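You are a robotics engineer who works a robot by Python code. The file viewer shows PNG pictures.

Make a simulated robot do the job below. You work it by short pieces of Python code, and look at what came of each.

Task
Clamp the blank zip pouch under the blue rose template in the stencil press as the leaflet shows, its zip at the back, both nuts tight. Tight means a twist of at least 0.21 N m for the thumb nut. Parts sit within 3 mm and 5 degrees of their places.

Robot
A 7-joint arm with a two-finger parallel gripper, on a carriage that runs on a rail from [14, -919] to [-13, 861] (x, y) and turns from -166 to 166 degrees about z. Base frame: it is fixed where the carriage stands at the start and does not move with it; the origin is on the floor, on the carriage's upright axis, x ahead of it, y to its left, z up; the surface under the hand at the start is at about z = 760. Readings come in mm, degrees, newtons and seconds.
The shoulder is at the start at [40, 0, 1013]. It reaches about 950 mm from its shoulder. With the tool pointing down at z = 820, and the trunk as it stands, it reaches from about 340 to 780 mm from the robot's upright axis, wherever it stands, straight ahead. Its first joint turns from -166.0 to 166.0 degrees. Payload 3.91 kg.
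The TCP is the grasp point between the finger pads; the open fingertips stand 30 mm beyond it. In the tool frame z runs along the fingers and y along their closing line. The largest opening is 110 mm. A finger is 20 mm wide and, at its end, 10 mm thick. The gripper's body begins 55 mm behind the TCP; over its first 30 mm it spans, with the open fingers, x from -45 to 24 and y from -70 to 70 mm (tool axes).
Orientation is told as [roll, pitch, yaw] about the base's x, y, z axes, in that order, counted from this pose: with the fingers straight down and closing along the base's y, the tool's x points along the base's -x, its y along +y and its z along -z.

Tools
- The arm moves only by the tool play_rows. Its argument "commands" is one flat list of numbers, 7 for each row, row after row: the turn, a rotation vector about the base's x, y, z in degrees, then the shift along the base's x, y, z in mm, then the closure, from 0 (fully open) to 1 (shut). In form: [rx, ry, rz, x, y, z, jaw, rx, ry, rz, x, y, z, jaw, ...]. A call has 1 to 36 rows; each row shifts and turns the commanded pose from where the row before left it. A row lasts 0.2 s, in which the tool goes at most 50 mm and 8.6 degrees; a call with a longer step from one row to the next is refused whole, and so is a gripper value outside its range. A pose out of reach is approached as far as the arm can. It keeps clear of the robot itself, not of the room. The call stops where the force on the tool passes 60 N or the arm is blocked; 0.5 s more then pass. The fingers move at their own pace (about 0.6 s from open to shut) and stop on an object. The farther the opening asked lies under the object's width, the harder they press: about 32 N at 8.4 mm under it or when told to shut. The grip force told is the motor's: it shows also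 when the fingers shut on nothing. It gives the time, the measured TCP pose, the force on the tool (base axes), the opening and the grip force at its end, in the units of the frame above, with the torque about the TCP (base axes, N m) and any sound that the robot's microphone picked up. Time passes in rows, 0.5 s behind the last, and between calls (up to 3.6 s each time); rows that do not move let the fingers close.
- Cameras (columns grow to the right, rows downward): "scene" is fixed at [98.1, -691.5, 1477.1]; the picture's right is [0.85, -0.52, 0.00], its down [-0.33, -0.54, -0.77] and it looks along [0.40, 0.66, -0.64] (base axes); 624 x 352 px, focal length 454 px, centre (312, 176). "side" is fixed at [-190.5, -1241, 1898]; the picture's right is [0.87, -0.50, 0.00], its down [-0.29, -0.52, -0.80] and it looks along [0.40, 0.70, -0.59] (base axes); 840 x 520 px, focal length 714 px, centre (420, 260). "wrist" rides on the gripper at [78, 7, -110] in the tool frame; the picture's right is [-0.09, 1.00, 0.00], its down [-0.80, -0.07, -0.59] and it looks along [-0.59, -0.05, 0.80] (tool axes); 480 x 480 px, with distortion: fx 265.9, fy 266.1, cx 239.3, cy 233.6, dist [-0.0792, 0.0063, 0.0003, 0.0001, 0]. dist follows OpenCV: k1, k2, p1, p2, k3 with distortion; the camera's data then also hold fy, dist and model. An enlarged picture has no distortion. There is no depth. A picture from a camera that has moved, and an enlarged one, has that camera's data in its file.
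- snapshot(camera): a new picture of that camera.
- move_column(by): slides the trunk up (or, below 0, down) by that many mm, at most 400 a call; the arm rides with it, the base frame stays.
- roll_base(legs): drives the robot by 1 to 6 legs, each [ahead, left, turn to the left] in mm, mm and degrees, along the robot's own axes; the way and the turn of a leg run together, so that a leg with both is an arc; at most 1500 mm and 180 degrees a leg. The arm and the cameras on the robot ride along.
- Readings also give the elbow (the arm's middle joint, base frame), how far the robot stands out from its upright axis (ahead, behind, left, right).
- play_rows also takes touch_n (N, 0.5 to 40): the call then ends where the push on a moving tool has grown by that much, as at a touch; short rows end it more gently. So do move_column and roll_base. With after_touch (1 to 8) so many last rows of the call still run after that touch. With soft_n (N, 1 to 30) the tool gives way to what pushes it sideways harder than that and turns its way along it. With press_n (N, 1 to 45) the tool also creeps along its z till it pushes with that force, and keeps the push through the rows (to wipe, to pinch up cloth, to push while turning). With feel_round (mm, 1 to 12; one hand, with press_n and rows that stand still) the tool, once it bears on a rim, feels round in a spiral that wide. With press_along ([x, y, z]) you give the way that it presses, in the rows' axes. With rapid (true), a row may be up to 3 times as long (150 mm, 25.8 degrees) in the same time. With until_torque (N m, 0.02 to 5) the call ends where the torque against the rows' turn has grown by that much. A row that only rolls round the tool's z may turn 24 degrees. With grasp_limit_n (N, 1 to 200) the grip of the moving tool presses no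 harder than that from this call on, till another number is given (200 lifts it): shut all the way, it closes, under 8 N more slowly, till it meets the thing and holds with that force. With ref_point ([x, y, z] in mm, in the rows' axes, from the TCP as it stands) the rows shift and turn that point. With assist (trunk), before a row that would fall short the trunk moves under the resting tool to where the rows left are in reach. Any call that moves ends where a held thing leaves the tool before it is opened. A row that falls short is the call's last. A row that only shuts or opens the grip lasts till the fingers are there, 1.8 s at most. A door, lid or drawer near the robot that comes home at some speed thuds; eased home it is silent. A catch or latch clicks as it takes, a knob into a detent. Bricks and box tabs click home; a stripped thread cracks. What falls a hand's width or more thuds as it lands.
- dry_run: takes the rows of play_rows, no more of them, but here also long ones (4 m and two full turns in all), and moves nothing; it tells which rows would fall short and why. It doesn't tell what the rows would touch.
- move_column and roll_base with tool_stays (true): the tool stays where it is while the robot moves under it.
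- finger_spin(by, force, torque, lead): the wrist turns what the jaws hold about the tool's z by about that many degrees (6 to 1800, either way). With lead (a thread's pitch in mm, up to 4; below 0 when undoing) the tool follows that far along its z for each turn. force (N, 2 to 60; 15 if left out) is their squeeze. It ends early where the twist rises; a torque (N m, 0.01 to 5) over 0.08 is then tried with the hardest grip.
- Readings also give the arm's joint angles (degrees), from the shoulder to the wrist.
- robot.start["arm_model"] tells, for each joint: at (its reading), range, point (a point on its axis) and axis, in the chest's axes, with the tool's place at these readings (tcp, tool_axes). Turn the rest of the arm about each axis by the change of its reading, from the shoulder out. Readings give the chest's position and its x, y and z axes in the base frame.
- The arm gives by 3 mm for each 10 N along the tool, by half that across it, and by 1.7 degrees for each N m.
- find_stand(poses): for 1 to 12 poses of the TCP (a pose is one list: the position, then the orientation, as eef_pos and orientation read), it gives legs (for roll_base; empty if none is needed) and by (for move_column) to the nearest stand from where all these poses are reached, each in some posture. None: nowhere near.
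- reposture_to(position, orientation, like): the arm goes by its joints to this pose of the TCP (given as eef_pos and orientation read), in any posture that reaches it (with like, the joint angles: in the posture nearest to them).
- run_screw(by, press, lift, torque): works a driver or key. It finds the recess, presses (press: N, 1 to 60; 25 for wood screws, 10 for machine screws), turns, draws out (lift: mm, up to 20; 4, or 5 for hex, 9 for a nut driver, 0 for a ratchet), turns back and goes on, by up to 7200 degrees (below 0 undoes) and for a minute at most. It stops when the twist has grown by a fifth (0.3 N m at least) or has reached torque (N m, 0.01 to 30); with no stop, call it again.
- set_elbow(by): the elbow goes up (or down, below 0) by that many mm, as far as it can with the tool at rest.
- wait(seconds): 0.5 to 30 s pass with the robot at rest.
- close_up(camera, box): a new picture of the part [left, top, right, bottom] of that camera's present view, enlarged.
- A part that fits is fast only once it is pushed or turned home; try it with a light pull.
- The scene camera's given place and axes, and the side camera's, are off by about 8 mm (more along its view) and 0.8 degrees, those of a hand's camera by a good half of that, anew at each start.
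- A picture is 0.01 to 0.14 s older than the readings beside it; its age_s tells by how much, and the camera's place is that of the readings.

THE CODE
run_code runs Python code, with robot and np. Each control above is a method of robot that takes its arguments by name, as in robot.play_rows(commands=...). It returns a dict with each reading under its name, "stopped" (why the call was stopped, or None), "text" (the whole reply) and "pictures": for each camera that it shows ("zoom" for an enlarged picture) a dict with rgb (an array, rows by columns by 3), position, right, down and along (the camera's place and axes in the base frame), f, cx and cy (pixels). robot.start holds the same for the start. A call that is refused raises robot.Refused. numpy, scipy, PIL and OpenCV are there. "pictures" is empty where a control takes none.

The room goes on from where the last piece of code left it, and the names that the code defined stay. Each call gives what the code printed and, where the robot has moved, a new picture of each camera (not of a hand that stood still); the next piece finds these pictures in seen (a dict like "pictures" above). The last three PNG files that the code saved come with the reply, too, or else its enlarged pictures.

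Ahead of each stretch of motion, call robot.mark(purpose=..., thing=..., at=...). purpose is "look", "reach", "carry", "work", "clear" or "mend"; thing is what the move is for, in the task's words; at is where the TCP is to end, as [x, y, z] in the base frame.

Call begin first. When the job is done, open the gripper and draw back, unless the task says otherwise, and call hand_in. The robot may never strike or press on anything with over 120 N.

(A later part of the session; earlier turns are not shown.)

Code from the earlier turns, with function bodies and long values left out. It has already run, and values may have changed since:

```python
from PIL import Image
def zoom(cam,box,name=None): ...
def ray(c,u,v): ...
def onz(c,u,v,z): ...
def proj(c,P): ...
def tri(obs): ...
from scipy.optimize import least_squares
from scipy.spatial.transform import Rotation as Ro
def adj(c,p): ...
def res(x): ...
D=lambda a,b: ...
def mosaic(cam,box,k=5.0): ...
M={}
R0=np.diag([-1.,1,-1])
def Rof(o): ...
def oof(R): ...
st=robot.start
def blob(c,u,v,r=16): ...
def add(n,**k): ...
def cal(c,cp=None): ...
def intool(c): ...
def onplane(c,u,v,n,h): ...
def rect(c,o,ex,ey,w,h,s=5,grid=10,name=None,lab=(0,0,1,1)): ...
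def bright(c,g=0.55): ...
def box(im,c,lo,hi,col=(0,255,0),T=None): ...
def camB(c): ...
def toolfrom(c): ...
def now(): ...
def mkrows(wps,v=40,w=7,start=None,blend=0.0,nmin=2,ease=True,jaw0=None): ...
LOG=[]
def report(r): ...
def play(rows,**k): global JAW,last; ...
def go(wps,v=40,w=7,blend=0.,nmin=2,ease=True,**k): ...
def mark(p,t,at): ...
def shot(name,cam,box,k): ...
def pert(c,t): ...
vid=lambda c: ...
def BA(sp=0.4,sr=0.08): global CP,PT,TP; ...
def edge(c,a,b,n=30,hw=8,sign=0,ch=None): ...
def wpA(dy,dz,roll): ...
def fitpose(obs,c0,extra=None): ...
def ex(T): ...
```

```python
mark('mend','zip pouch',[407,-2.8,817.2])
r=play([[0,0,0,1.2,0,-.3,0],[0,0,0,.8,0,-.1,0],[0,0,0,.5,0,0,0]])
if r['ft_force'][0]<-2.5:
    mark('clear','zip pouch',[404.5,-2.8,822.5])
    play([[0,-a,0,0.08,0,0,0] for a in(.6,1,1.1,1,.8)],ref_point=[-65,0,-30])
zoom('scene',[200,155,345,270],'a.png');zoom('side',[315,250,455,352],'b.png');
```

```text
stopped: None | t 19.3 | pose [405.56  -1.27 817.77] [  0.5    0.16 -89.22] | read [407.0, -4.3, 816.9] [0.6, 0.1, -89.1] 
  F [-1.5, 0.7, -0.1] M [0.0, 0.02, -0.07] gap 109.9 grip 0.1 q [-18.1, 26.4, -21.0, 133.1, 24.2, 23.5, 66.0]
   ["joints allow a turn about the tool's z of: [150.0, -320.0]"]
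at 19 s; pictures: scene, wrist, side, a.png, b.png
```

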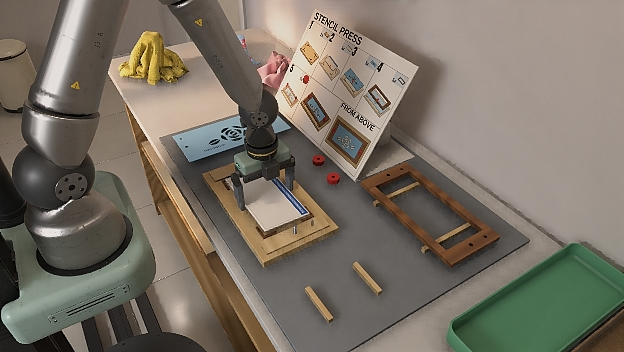

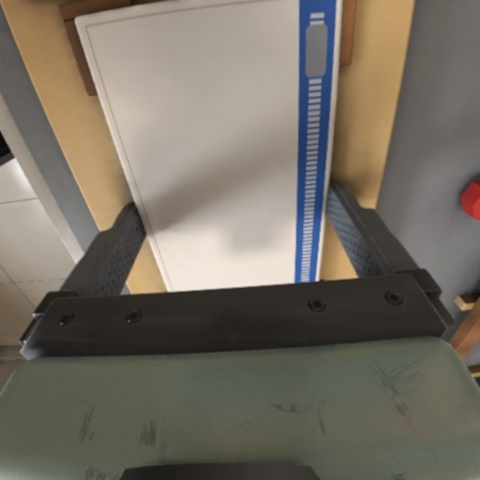

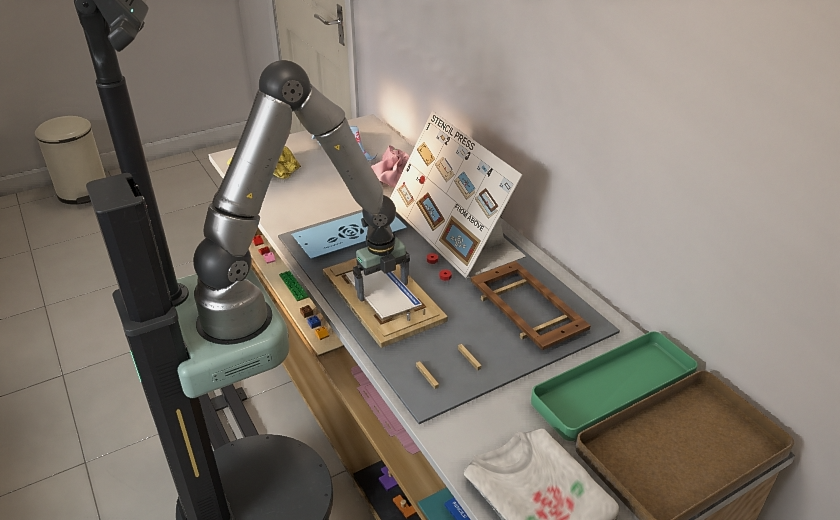

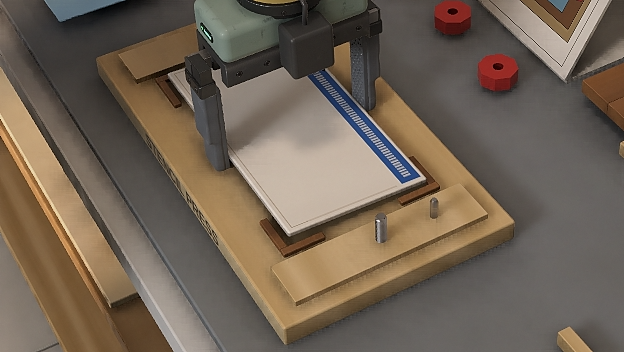

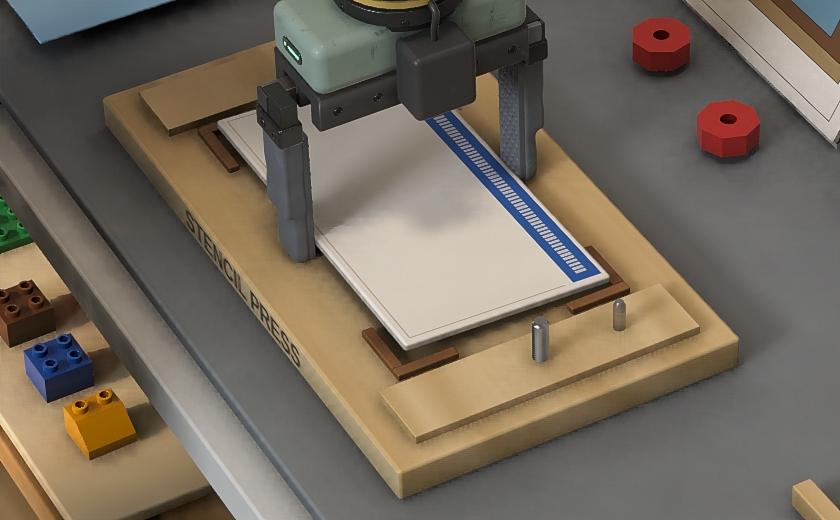

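```python
mark('clear','zip pouch',[404.5,-2.8,822.5])
play([[0,0,0,.3,0,-.3,0],[0,0,0,.2,0,-.2,0]]+[[0,-a,0,0.0,0,0,0] for a in(.2,.4,.6,.7,.7,.7,.7,.5)],ref_point=[-65,0,-30],press_n=4,press_along=[1,0,0])
zoom('scene',[200,155,345,270],'a.png');zoom('side',[315,250,455,352],'b.png');
```

```text
stopped: None | t 21.5 | pose [403.13  -2.42 823.68] [  4.46  -0.13 -89.07] | read [404.2, -3.7, 822.5] [4.6, 0.1, -89.1] 
  F [-5.3, 0.3, 0.9] M [0.03, 0.1, -0.01] gap 109.9 grip 0.2 q [-17.1, 24.2, -19.5, 135.7, 25.7, 18.6, 64.3]
   ["joints allow a turn about the tool's z of: [150.0, -330.0]"]
at 22 s; pictures: scene, wrist, side, a.png, b.png
```

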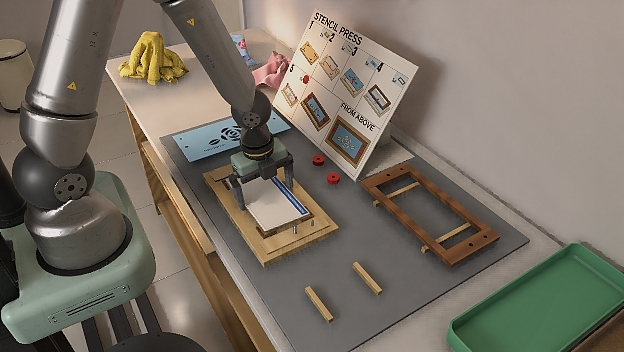

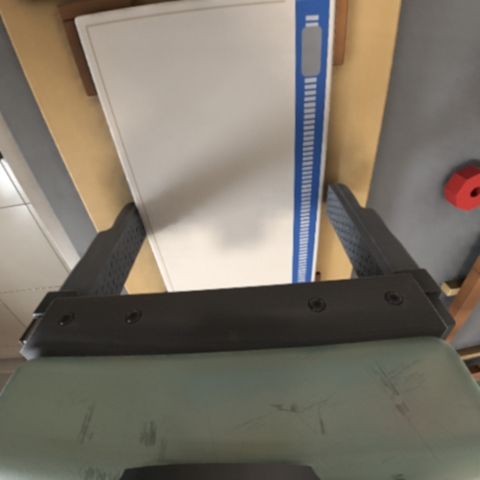

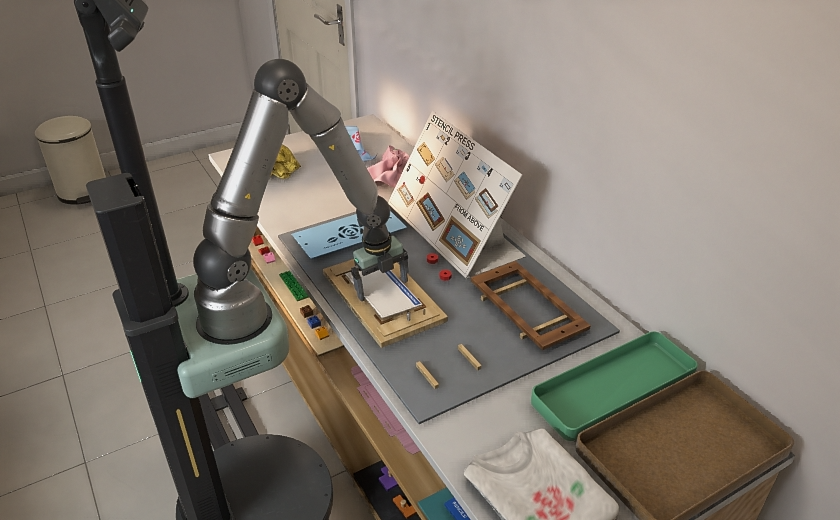

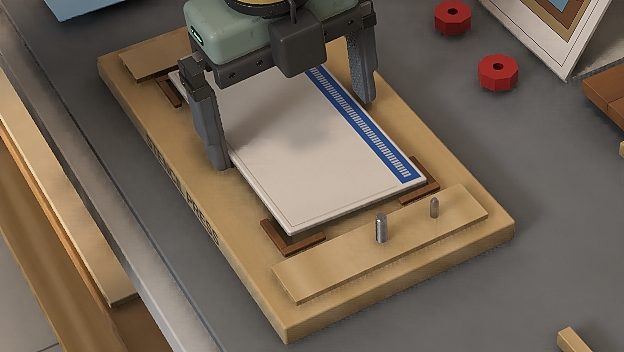

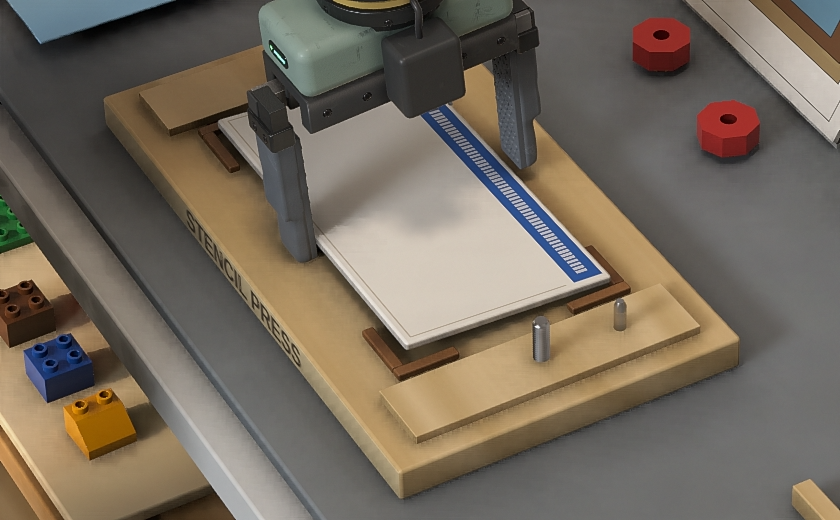

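```python
mark('clear','zip pouch',[395,-3,865])
play([[0,0,0,-1.5,0,0,0],[0,0,0,-2.5,0,.5,0],[0,0,0,-2,0,3,0],[0,0,0,-1,0,10,0],[0,0,0,-1,0,18,0],[0,0,0,-.5,0,10,0]])
zoom('scene',[200,155,345,270],'a.png');zoom('side',[315,250,455,352],'b.png');
```

```text
stopped: None | t 23.1 | pose [395.89  -1.64 865.94] [  4.8   -0.09 -89.14] | read [396.7, -2.8, 866.1] [4.9, -0.2, -89.0] 
  F [-0.9, -0.4, 0.7] M [-0.02, -0.01, -0.03] gap 109.9 grip 0.0 q [-23.9, 16.9, -26.7, 136.7, 18.7, 24.4, 70.9]
   ["joints allow a turn about the tool's z of: [150.0, -320.0]"]
at 23 s; pictures: scene, wrist, side, a.png, b.png
```

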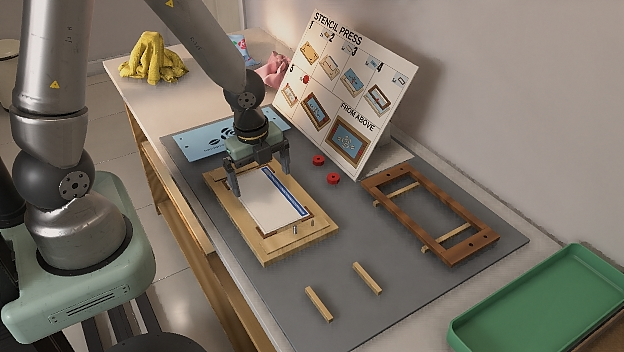

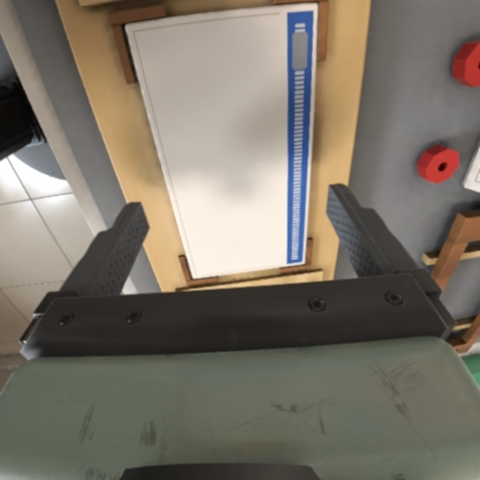

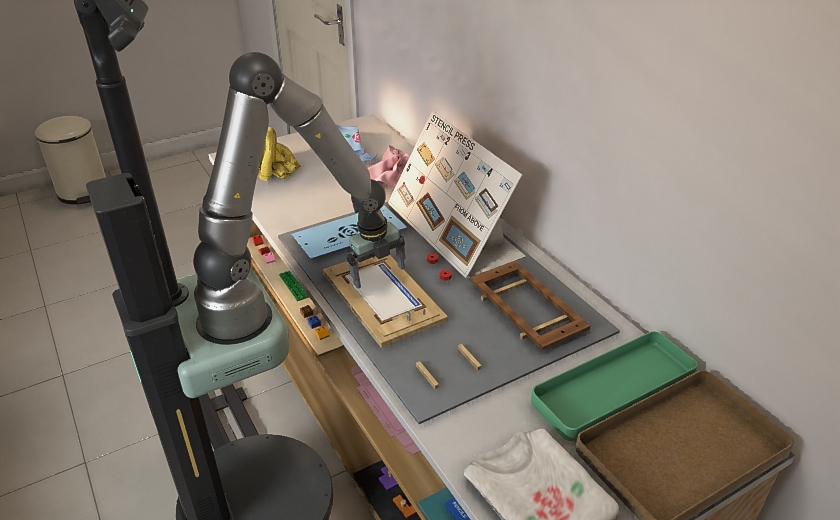

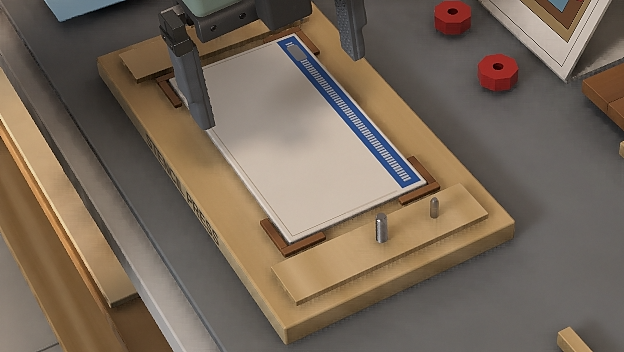

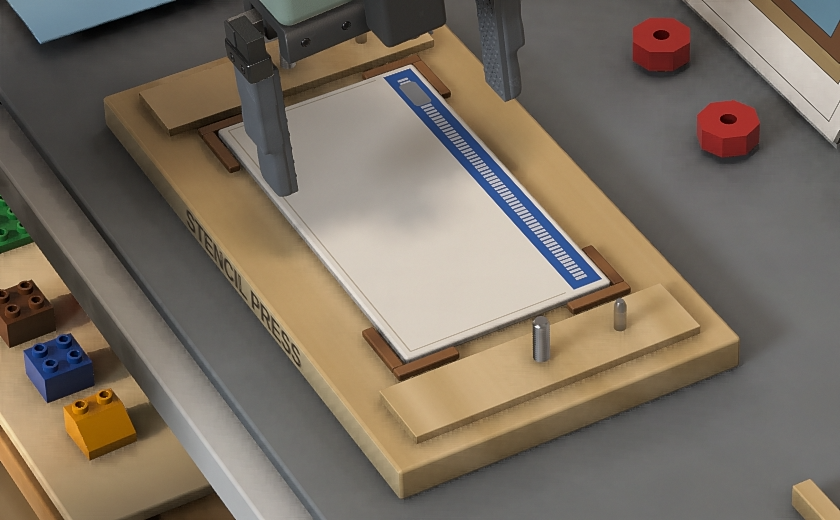

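```python
shot('w6','wrist',[0,0,480,320],3.0);shot('sc6','scene',[195,120,395,280],6.0);shot('sd6','side',[315,220,455,352],6.0)
Image.fromarray(bright(M['w6'],.8)['rgb']).save('a.png');Image.fromarray(M['sc6']['rgb']).save('b.png')
Image.fromarray(bright(zoom('side',[40,0,420,520]),.7)['rgb']).save('c.png')
AM=st['arm_model'];AX=np.array(AM['axis']);AX/=np.linalg.norm(AX,axis=1)[:,None];PN=np.array(AM['point']);Q0=np.array(AM['at']);RG=np.array(AM['range'])
def fk(q,ch=(0,0,1013.2),hd=0):
    R=Ro.from_euler('z',hd,degrees=True).as_matrix();t=np.array(ch,float);pts=[]
    for i in range(7):
        pts.append(R@PN[i]+t);Ri=Ro.from_rotvec(AX[i]*np.radians(q[i]-Q0[i])).as_matrix()
        t=t+R@(PN[i]-Ri@PN[i]);R=R@Ri
    return R@np.array(AM['tcp'])+t,R@R0,np.array(pts)
p,R,pts=fk(last['joint angles']);print(p,oof(R),pts[3],last['elbow'])
for l in LOG: print(l[0]-l[2],oof(l[1])-l[3])
```

```text
[396.33  -3.23 865.53] [  4.82  -0.09 -89.2 ] [ 177.5    42.34 1366.92] [179.4, 43.8, 1368.7]
[ 1.   -1.5   0.36] [ 0.05 -0.03 -0.18]
[-1.74 -1.01  1.19] [ 0.04 -0.08  0.  ]
[-1.1   0.52  0.64] [-0.09 -0.03 -0.04]
[ 0.94  1.56 -0.75] [ 0.07 -0.01 -0.12]
[-0.05  0.75  0.43] [-0.05 -0.18  0.04]
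[-0.36  1.44  0.74] [-0.04 -0.24  0.01]
[-0.21  1.47  0.82] [-0.02 -0.32  0.02]
[-0.31  1.39  0.71] [-0.03 -0.32  0.03]
[-0.32  1.38  0.72] [-0.03 -0.32  0.02]
[-0.31  1.45  0.74] [-0.03 -0.23  0.03]
[-0.57  1.51  0.81] [-0.04 -0.12  0.01]
[-0.87  0.41  0.34] [-0.07  0.15 -0.11]
[-1.44  3.03  0.87] [-0.1   0.06 -0.12]
[-1.07  1.28  1.18] [-0.14 -0.23  0.03]
[-0.81  1.16 -0.16] [-0.1   0.11 -0.14]
at 23 s; pictures: a.png, b.png, c.png
```

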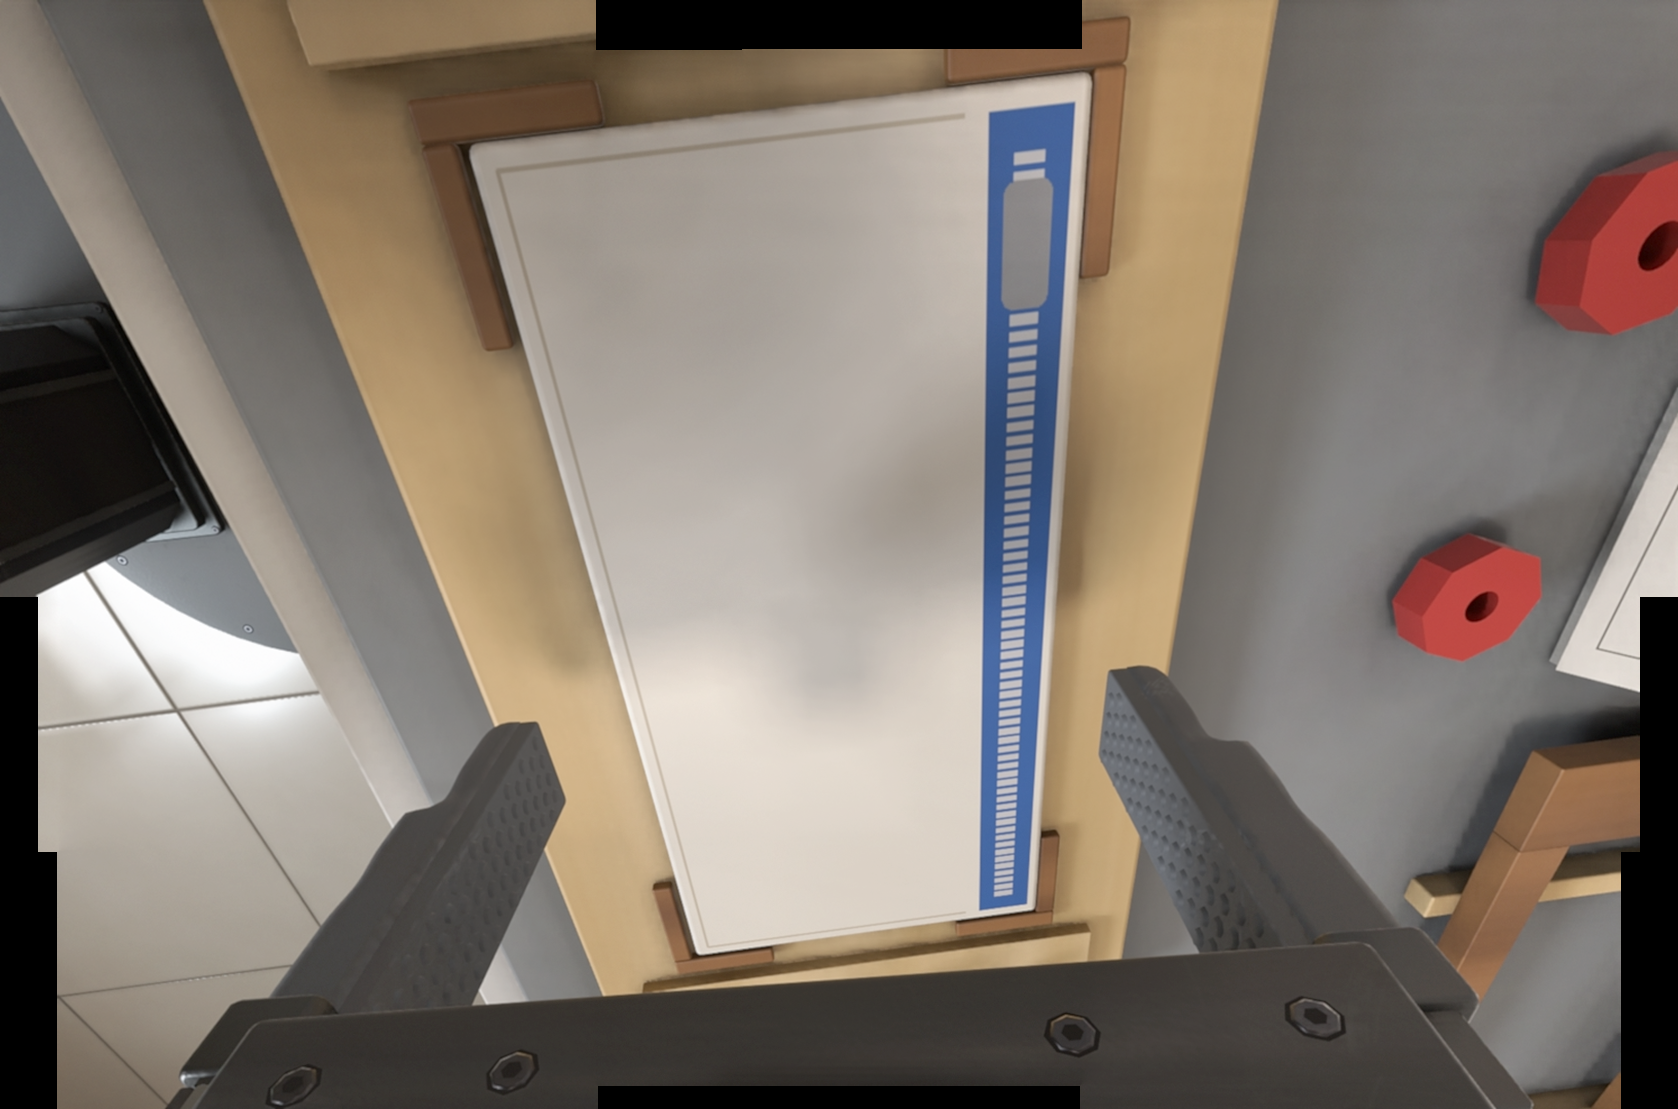

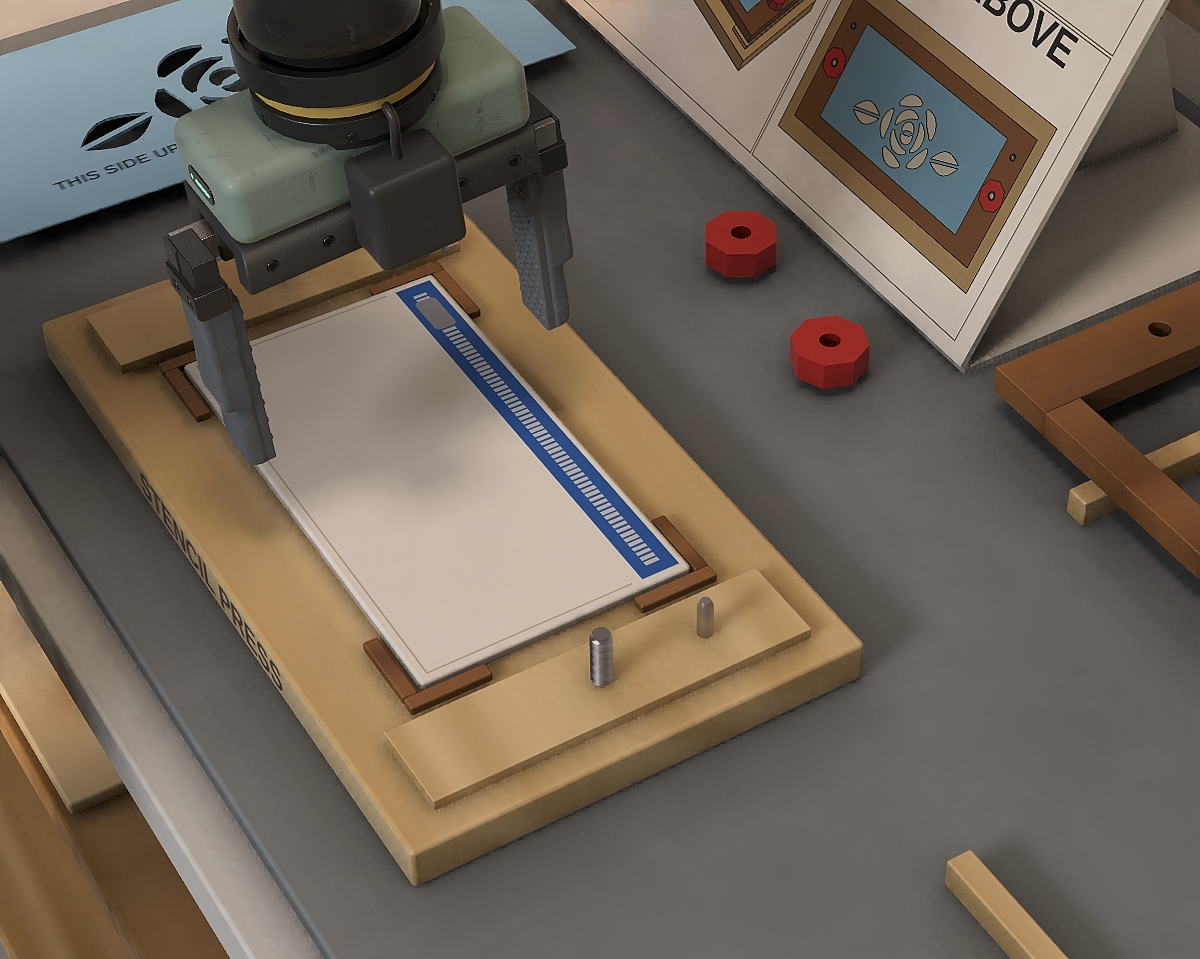

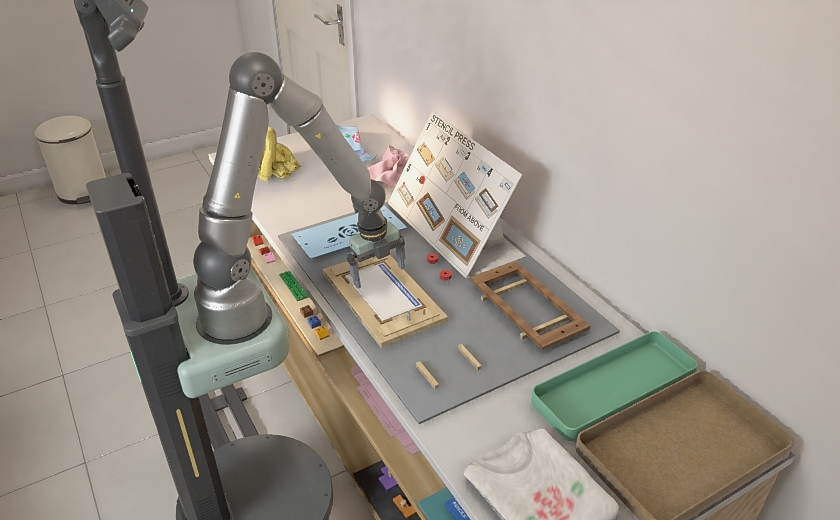

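```python
dd=np.array([l[1].T@(l[0]-l[2]) for i,l in enumerate(LOG) if i not in(6,7,8,9)]);print(dd.mean(0),dd.std(0))
def Rside(az,tilt,flip=1):
    a,t=np.radians(az),np.radians(tilt)
    z=np.array([np.cos(a)*np.cos(t),np.sin(a)*np.cos(t),-np.sin(t)]);x=flip*np.array([-np.sin(a),np.cos(a),0])
    return np.stack([x,np.cross(z,x),z],1)
def longrows(wps,start=None):
    p,R=now() if start is None else start;rows=[]
    for q,Rq,j in wps:
        rows+=list(np.degrees(Ro.from_matrix(Rq@R.T).as_rotvec()))+list(np.array(q)-p)+[j];p,R=np.array(q,float),Rq
    return [float(x) for x in rows]
W=[([300,240,880],Rside(0.8,35),.8),([255,285,830],Rside(0.8,10.5),.88),([283,285,792],Rside(0.8,10.5),.88),([283,285,850],Rside(0.8,0),1),([300,240,860],Rside(-45,0),1),([404,165,850],Rside(-89,0),1),([404,163,818],Rside(-89,25),1)]
for n in(3,6,7):
    r=robot.dry_run(commands=longrows(W[:n]));print(r['text'])
```

```text
[ 1.18 -0.53 -0.53] [0.94 0.74 0.55]
would fall short: row 1, 2, 3 (row 1: joint 4 at its end (1 is at the shoulder); short by 195.0 mm and 37.0 degrees; another posture of the arm reaches the last pose; with assist the robot looks for a place from which the rows are in reach)
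would fall short: row 1, 2, 3, 4, 5, 6 (row 1: joint 4 at its end (1 is at the shoulder); short by 195.0 mm and 37.0 degrees; another posture of the arm reaches the last pose; with assist the robot looks for a place from which the rows are in reach)
would fall short: row 1, 2, 3, 4, 5, 6, 7 (row 1: joint 4 at its end (1 is at the shoulder); short by 195.0 mm and 37.0 degrees; another posture of the arm reaches the last pose; with assist the robot looks for a place from which the rows are in reach)
at 23 s; pictures: scene, wrist, side
```

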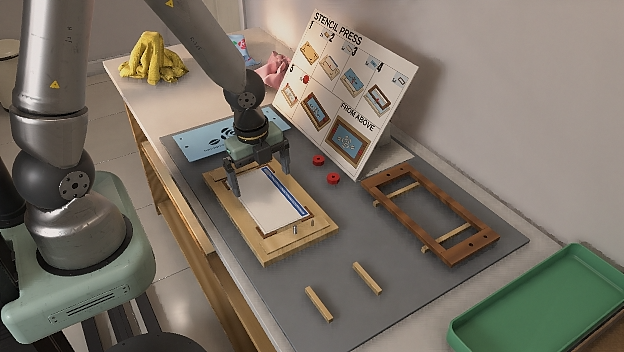

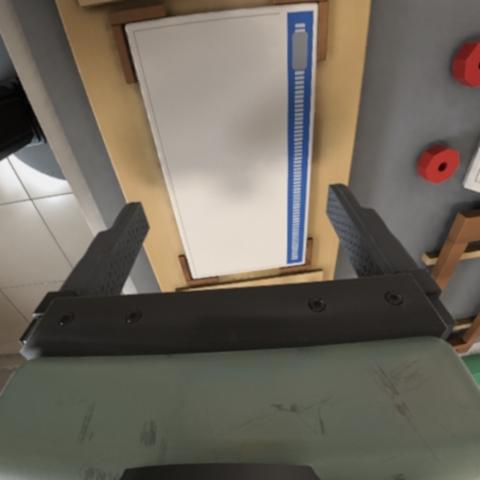

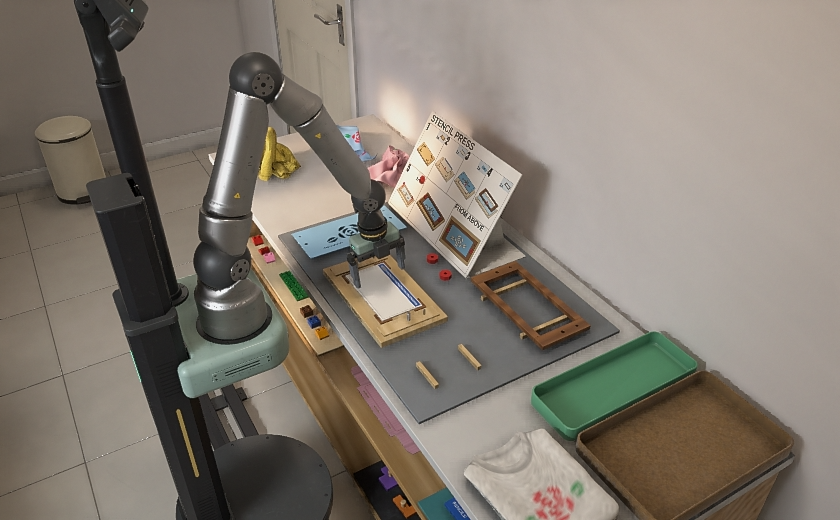

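```python
def ik(p,R,q0,ch=(0,0,1013.2),hd=0,qref=None,wq=0.02):
    qref=q0 if qref is None else qref
    def res(q):
        pp,RR,_=fk(q,ch,hd)
        return np.r_[pp-p,np.degrees(Ro.from_matrix(RR@R.T).as_rotvec())*4,wq*(q-qref)]
    s=least_squares(res,np.clip(q0,RG[:,0]+.01,RG[:,1]-.01),bounds=(RG[:,0],RG[:,1]));return s.x,np.linalg.norm(s.fun[:6])
def sim(wps,q=None,ch=(0,0,1013.2),hd=0,every=3,**k):
    q=np.array(last['joint angles']) if q is None else q
    rows,Q=mkrows(wps,**k)
    for i,(p,R) in enumerate(Q):
        q,e=ik(p,R,q,ch,hd)
        if i%every==0 or i==len(Q)-1: pts=fk(q,ch,hd)[2];print(i,p.round(),q.round(),round(e,1),'elbow',pts[3].round(),'wrist',pts[5].round(),round(np.linalg.norm(pts[5]-pts[1])))
    return q
def bywrist(w,R,j): return (np.array(w,float)+205*R[:,2],R,j)
W=[bywrist([290,230,1070],Rside(0.8,65),.4),bywrist([160,330,990],Rside(0.8,38),.7),bywrist([70,315,890],Rside(0.8,18),.85),([258,290,800],Rside(0.8,10.5),.88),([283,290,792],Rside(0.8,10.5),.88),([283,295,840],Rside(0.8,0),1),([345,240,860],Rside(-45,0),1),([404,165,850],Rside(-89,0),1),([404,163,818],Rside(-89,25),1)]
sim(W)
for n in(4,8,9):
    r=robot.dry_run(commands=longrows(W[:n]));print(r['text'])
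```

```text
Traceback (most recent call last):
  File "code36", line 16, in <module>
    sim(W)
    ~~~^^^
  File "code36", line 11, in sim
    q,e=ik(p,R,q,ch,hd)
        ~~^^^^^^^^^^^^^
  File "code36", line 6, in ik
    s=least_squares(res,np.clip(q0,RG[:,0]+.01,RG[:,1]-.01),bounds=(RG[:,0],RG[:,1]));return s.x,np.linalg.norm(s.fun[:6])
  File "code36", line 5, in res
    return np.r_[pp-p,np.degrees(Ro.from_matrix(RR@R.T).as_rotvec())*4,wq*(q-qref)]
                                                   ^^^
AttributeError: 'scipy.spatial.transform._rotation.Rotation' object has no attribute 'T'
at 23 s; pictures: none, as the robot has not moved
```

```python
def sim(wps,q=None,ch=(0,0,1013.2),hd=0,every=3,**k):
    q=np.array(last['joint angles']) if q is None else q
    rows,Q=mkrows(wps,**k)
    for i,(p,R) in enumerate(Q):
        q,e=ik(p,R.as_matrix(),q,ch,hd)
        if i%every==0 or i==len(Q)-1: pts=fk(q,ch,hd)[2];print(i,p.round(),q.round(),round(e,1),'elbow',pts[3].round(),'wrist',pts[5].round(),round(np.linalg.norm(pts[5]-pts[1])))
    return q
sim(W)
for n in(4,8,9):
    r=robot.dry_run(commands=longrows(W[:n]));print(r['text'])
```

```text
0 [396.  -2. 866.] [-24.  17. -27. 137.  19.  24.  71.] 0.0 elbow [ 177.   43. 1367.] wrist [ 379.   -2. 1070.] 344
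3 [389.  76. 872.] [-41.  14. -29. 140.  16.  17.  88.] 0.0 elbow [ 147.   68. 1373.] wrist [ 349.   76. 1073.] 323
6 [380. 192. 881.] [-79.  19. -47. 139.  11.  10. 114.] 0.0 elbow [  96.  141. 1363.] wrist [ 304.  191. 1072.] 331
9 [349. 282. 874.] [-111.   38.  -63.  138.   20.    0.  130.] 0.0 elbow [ -19.  242. 1302.] wrist [ 221.  280. 1034.] 334
12 [301. 327. 851.] [-123.   52.  -53.  137.   87.  -20.   87.] 0.0 elbow [-104.  278. 1231.] wrist [125. 325. 956.] 341
15 [259. 290. 800.] [-132.   72.  -42.  138.  100.  -35.  102.] 0.0 elbow [-189.  292. 1103.] wrist [ 57. 287. 837.] 337
18 [290. 288. 842.] [-128.   73.  -45.  135.  106.  -43.   94.] 0.0 elbow [-169.  308. 1099.] wrist [ 86. 305. 842.] 353
21 [318. 264. 851.] [-115.   67.  -42.  127.  123.  -54.   75.] 0.0 elbow [ -91.  337. 1135.] wrist [133. 351. 851.] 398
24 [346. 239. 860.] [-103.   65.  -41.  118.  136.  -65.   63.] 0.0 elbow [ -15.  353. 1147.] wrist [203. 386. 860.] 446
27 [373. 204. 855.] [-90.  67. -40. 109. 146. -75.  55.] 0.0 elbow [  63.  361. 1135.] wrist [291. 391. 855.] 491
30 [401. 169. 851.] [-77.  70. -41.  99. 155. -86.  50.] 0.0 elbow [ 144.  353. 1116.] wrist [389. 374. 851.] 537
33 [404. 164. 827.] [-74.  63. -38. 102. 161. -74.  50.] 0.0 elbow [ 161.  331. 1160.] wrist [401. 358. 891.] 523
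35 [404. 163. 818.] [-73.  60. -37. 104. 163. -69.  49.] 0.0 elbow [ 165.  321. 1178.] wrist [401. 349. 905.] 513
would fall short: row 2, 3, 4 (row 2: the arm would meet the robot's body; short by 67.0 mm and 16.0 degrees; another posture of the arm reaches the last pose; with assist the robot looks for a place from which the rows are in reach)
would fall short: row 2, 3, 4, 5, 6, 7, 8 (row 2: the arm would meet the robot's body; short by 67.0 mm and 16.0 degrees; another posture of the arm reaches the last pose; with assist the robot looks for a place from which the rows are in reach)
would fall short: row 2, 3, 4, 5, 6, 7, 8, 9 (row 2: the arm would meet the robot's body; short by 67.0 mm and 16.0 degrees; another posture of the arm reaches the last pose; with assist the robot looks for a place from which the rows are in reach)
at 23 s; pictures: scene, wrist, side
```

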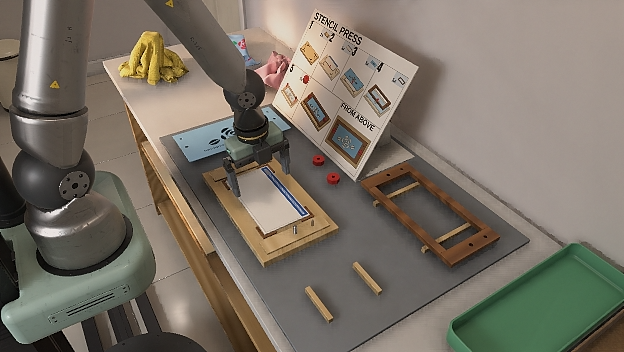

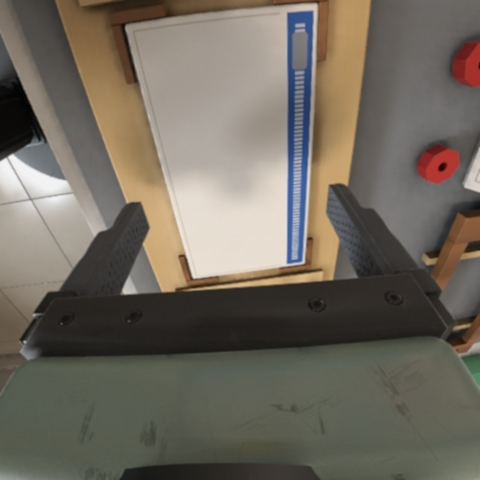

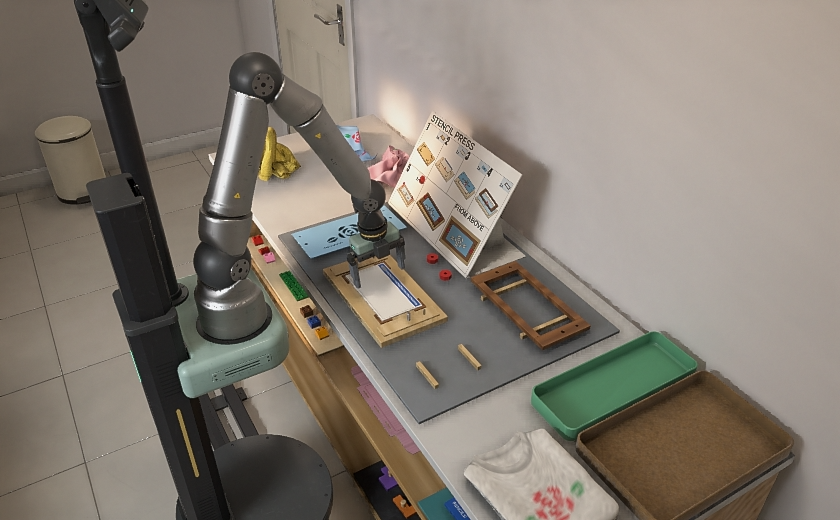

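```python
sd=dict(st['pictures']['side'],cam='side');sd=cal(sd)
print('mast foot',[onz(sd,175,293,z).round() for z in(830,850,870)],'plate corner',onz(sd,283,350,850),onz(sd,188,372,850))
o,d=ray(sd,175,293);o2,d2=ray(sd,93,10);print(d[1]/d[0],d2[1]/d2[0])
poses=[list(map(float,list(p)+list(oof(R)))) for p,R in(([255,285,800],Rside(.8,10.5,-1)),([283,285,792],Rside(.8,10.5,-1)),([283,285,845],Rside(.8,0,-1)),([404,165,850],Rside(-89,0,-1)),([404,163,818],Rside(-89,25,-1)))]
print(robot.find_stand(poses=poses)['text'])
for y0,hd in((0,45),(-50,55),(-80,70)):
    ch=(0,y0,1013.2);q=np.array(last['joint angles']);print('---',y0,hd,fk(q,ch,hd)[0])
    q=np.array([-50,50,-10,135,-80,60,110.])
    for p,R in(([255,285,800],Rside(.8,10.5,-1)),([283,285,792],Rside(.8,10.5,-1)),([283,285,845],Rside(.8,0,-1)),([345,240,860],Rside(-45,0,-1)),([404,165,850],Rside(-89,0,-1)),([404,163,818],Rside(-89,25,-1))):
        q,e=ik(np.array(p,float),R,q,ch,hd);pts=fk(q,ch,hd)[2];print(q.round(),round(e,1),pts[3].round())
```

```text
mast foot [array([-48., 186., 830.]), array([-51., 160., 850.]), array([-53., 133., 870.])] plate corner [  99.64 -142.99  850.  ] [ -91.83 -108.47  850.  ]
10.067390212039138 11.02711115920191
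legs: []
by: 100.0
--- 0 45 [282.53 277.96 865.53]
[-55.  58. -14. 143. -96.  68. 111.] 0.0 [ -24.  368. 1180.]
[ -52.   61.  -17.  141. -101.   67.  113.] 0.0 [  -5.  376. 1168.]
[-56.  58. -20. 143. -96.  74. 111.] 0.0 [ -24.  367. 1182.]
[-35.  54. -17. 122. -64.  80.  80.] 0.0 [  97.  351. 1205.]
[-12.  61. -19. 101. -41.  93.  65.] 0.0 [ 228.  317. 1164.]
[ -7.  52. -14. 107. -37.  74.  65.] 0.0 [ 234.  277. 1218.]
--- -50 55 [229.97 272.8  865.53]
[-48.  58. -18. 136. -93.  64. 103.] 0.0 [ -44.  318. 1184.]
[-45.  60. -20. 135. -98.  63. 105.] 0.0 [ -27.  327. 1172.]
[-49.  58. -24. 136. -94.  70. 103.] 0.0 [ -45.  318. 1183.]
[-28.  57. -19. 114. -60.  81.  73.] 0.0 [  77.  315. 1193.]
[ -6.  64. -21.  93. -37.  98.  61.] 0.0 [ 209.  288. 1146.]
[ -1.  55. -16.  99. -32.  78.  62.] 0.0 [ 217.  253. 1201.]
--- -80 70 [138.59 291.32 865.53]
[-37.  59. -24. 132. -91.  59.  99.] 0.0 [ -72.  292. 1177.]
[-34.  62. -25. 130. -96.  58. 101.] 0.0 [ -55.  302. 1164.]
[-38.  60. -29. 132. -92.  65.  99.] 0.0 [ -74.  293. 1173.]
[-16.  59. -23. 109. -58.  80.  68.] 0.0 [  55.  299. 1180.]
[  7.  67. -24.  87. -35. 100.  57.] 0.0 [ 192.  275. 1130.]
[ 11.  58. -19.  94. -29.  81.  59.] 0.0 [ 200.  243. 1186.]
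at 23 s; pictures: scene, wrist, side
```

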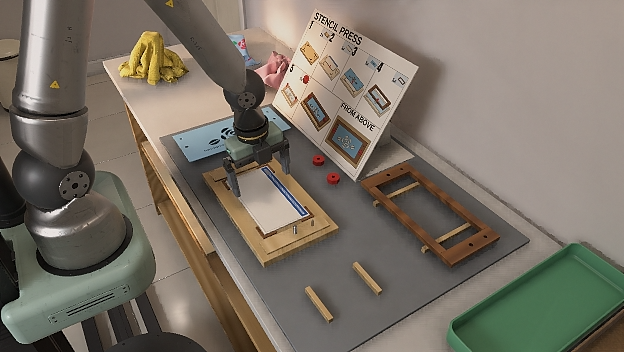

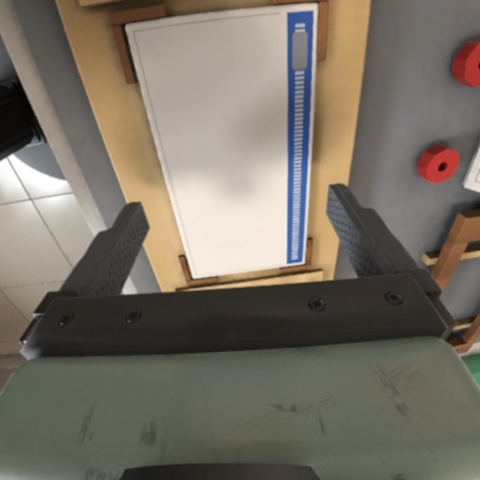

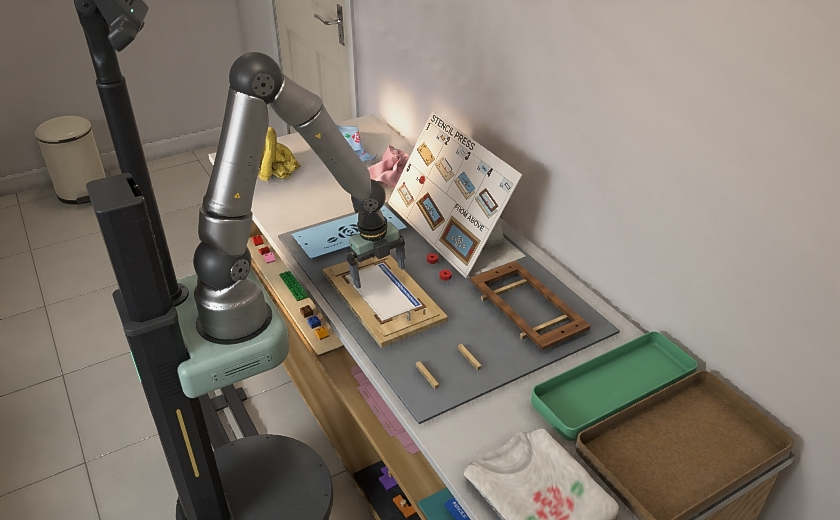

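```python
mark('reach','blue rose template',[268,232,866])
last=robot.roll_base(legs=[[-26,-60,48]]);report(last);print(last['text'])
```

```text
stopped: None | t 25.8 | pose [269.15 227.91 864.21] [  4.77  -0.22 -41.48] | read [269.7, 226.8, 864.9] [4.9, -0.1, -41.4] 
  F [0.1, -0.3, 0.1] M [0.02, -0.03, 0.04] gap 109.9 grip 0.1 q [-23.8, 17.1, -26.6, 136.6, 18.8, 24.4, 70.8]
clock: 25.8
eef_pos: [269.7, 226.8, 864.9]
orientation: [4.9, -0.1, -41.4]
ft_force: [0.1, -0.3, 0.1]
moment: [0.02, -0.03, 0.04]
finger_gap: 109.9
finger_force: 0.1
joint angles: [-23.8, 17.1, -26.6, 136.6, 18.8, 24.4, 70.8]
elbow: [89.0, 94.6, 1366.3]
trunk travel left (down, up): [-458.0, 132.0]
robot x, y, heading: [1.7, -65.3, 47.8]
stands out: [909.0, 857.0, 862.0, 813.0]
chest position: [1.6, -65.2, 1013.2]
chest axes: [[0.6722, 0.7403, 0.0002], [-0.7403, 0.6722, -0.0003], [-0.0003, 0.0, 1.0]]
at 26 s; pictures: scene, wrist, side
```

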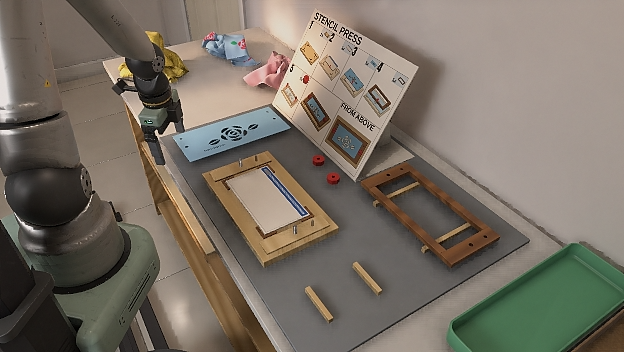

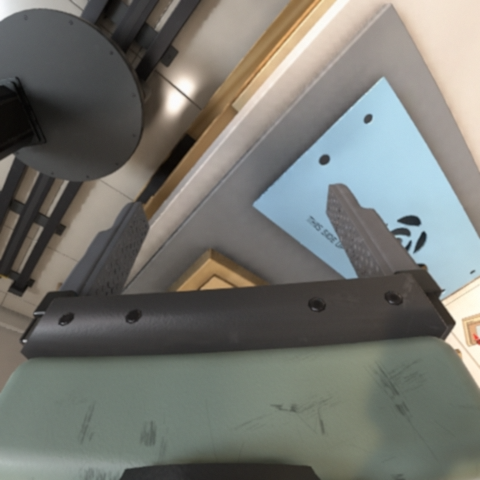

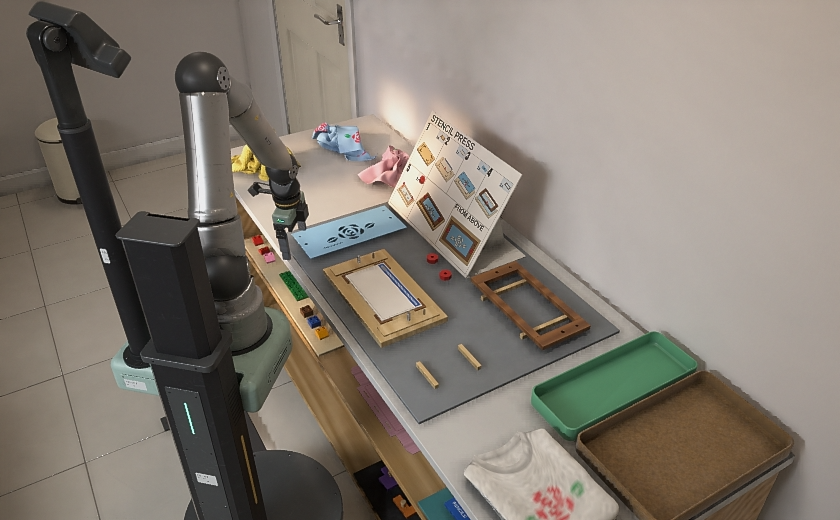

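```python
shot('w7','wrist',[160,0,480,320],3.0);shot('sc7','scene',[135,95,350,275],6.0);shot('sd7','side',[270,195,455,352],6.0)
for k,n in zip(('w7','sc7','sd7'),'abc'): Image.fromarray(M[k]['rgb']).save(n+'.png')
CH=(1.6,-65.2,1013.2);HD=47.76
q0=np.array(last['joint angles'])
q1,e=ik(np.array([262,285,801.]),Rside(.8,10.5,-1),np.array([-45,55,-15,135,-90,64,105.]),CH,HD);print(q1,e)
W=[]
for s in np.linspace(0,1,7)[1:]:
    p,R,pts=fk(q0+s*(q1-q0),CH,HD);W.append((p,R,min(.88,s*1.8)));print(p.round(),R[:,2],R[:,1],pts[5].round())
W2=W+[([283,285,792],Rside(0.8,10.5,-1),.88),([283,285,845],Rside(0.8,0,-1),1),([345,240,860],Rside(-45,0,-1),1),([404,165,850],Rside(-89,0,-1),1),([404,163,818],Rside(-89,25,-1),1)]
print(robot.dry_run(commands=longrows(W2))['text'])
```

```text
[-50.82  56.48 -14.02 133.15 -93.65  68.13  99.52] 0.0007748068356356805
[240. 198. 834.] [ 0.03 -0.23 -0.97] [ 0.39  0.9  -0.2 ] [ 233.  245. 1033.]
[233. 168. 819.] [ 0.15 -0.49 -0.86] [ 0.12  0.87 -0.48] [202. 269. 995.]
[247. 156. 818.] [ 0.39 -0.63 -0.67] [-0.1   0.7  -0.71] [168. 285. 956.]
[268. 173. 821.] [ 0.67 -0.58 -0.46] [-0.21  0.45 -0.87] [132. 293. 916.]
[278. 220. 818.] [ 0.89 -0.35 -0.29] [-0.23  0.2  -0.95] [ 95. 292. 877.]
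[262. 285. 801.] [ 0.98  0.01 -0.18] [-0.18 -0.   -0.98] [ 60. 282. 838.]
every row is in reach
at 26 s; pictures: scene, wrist, side, a.png, b.png, c.png
```

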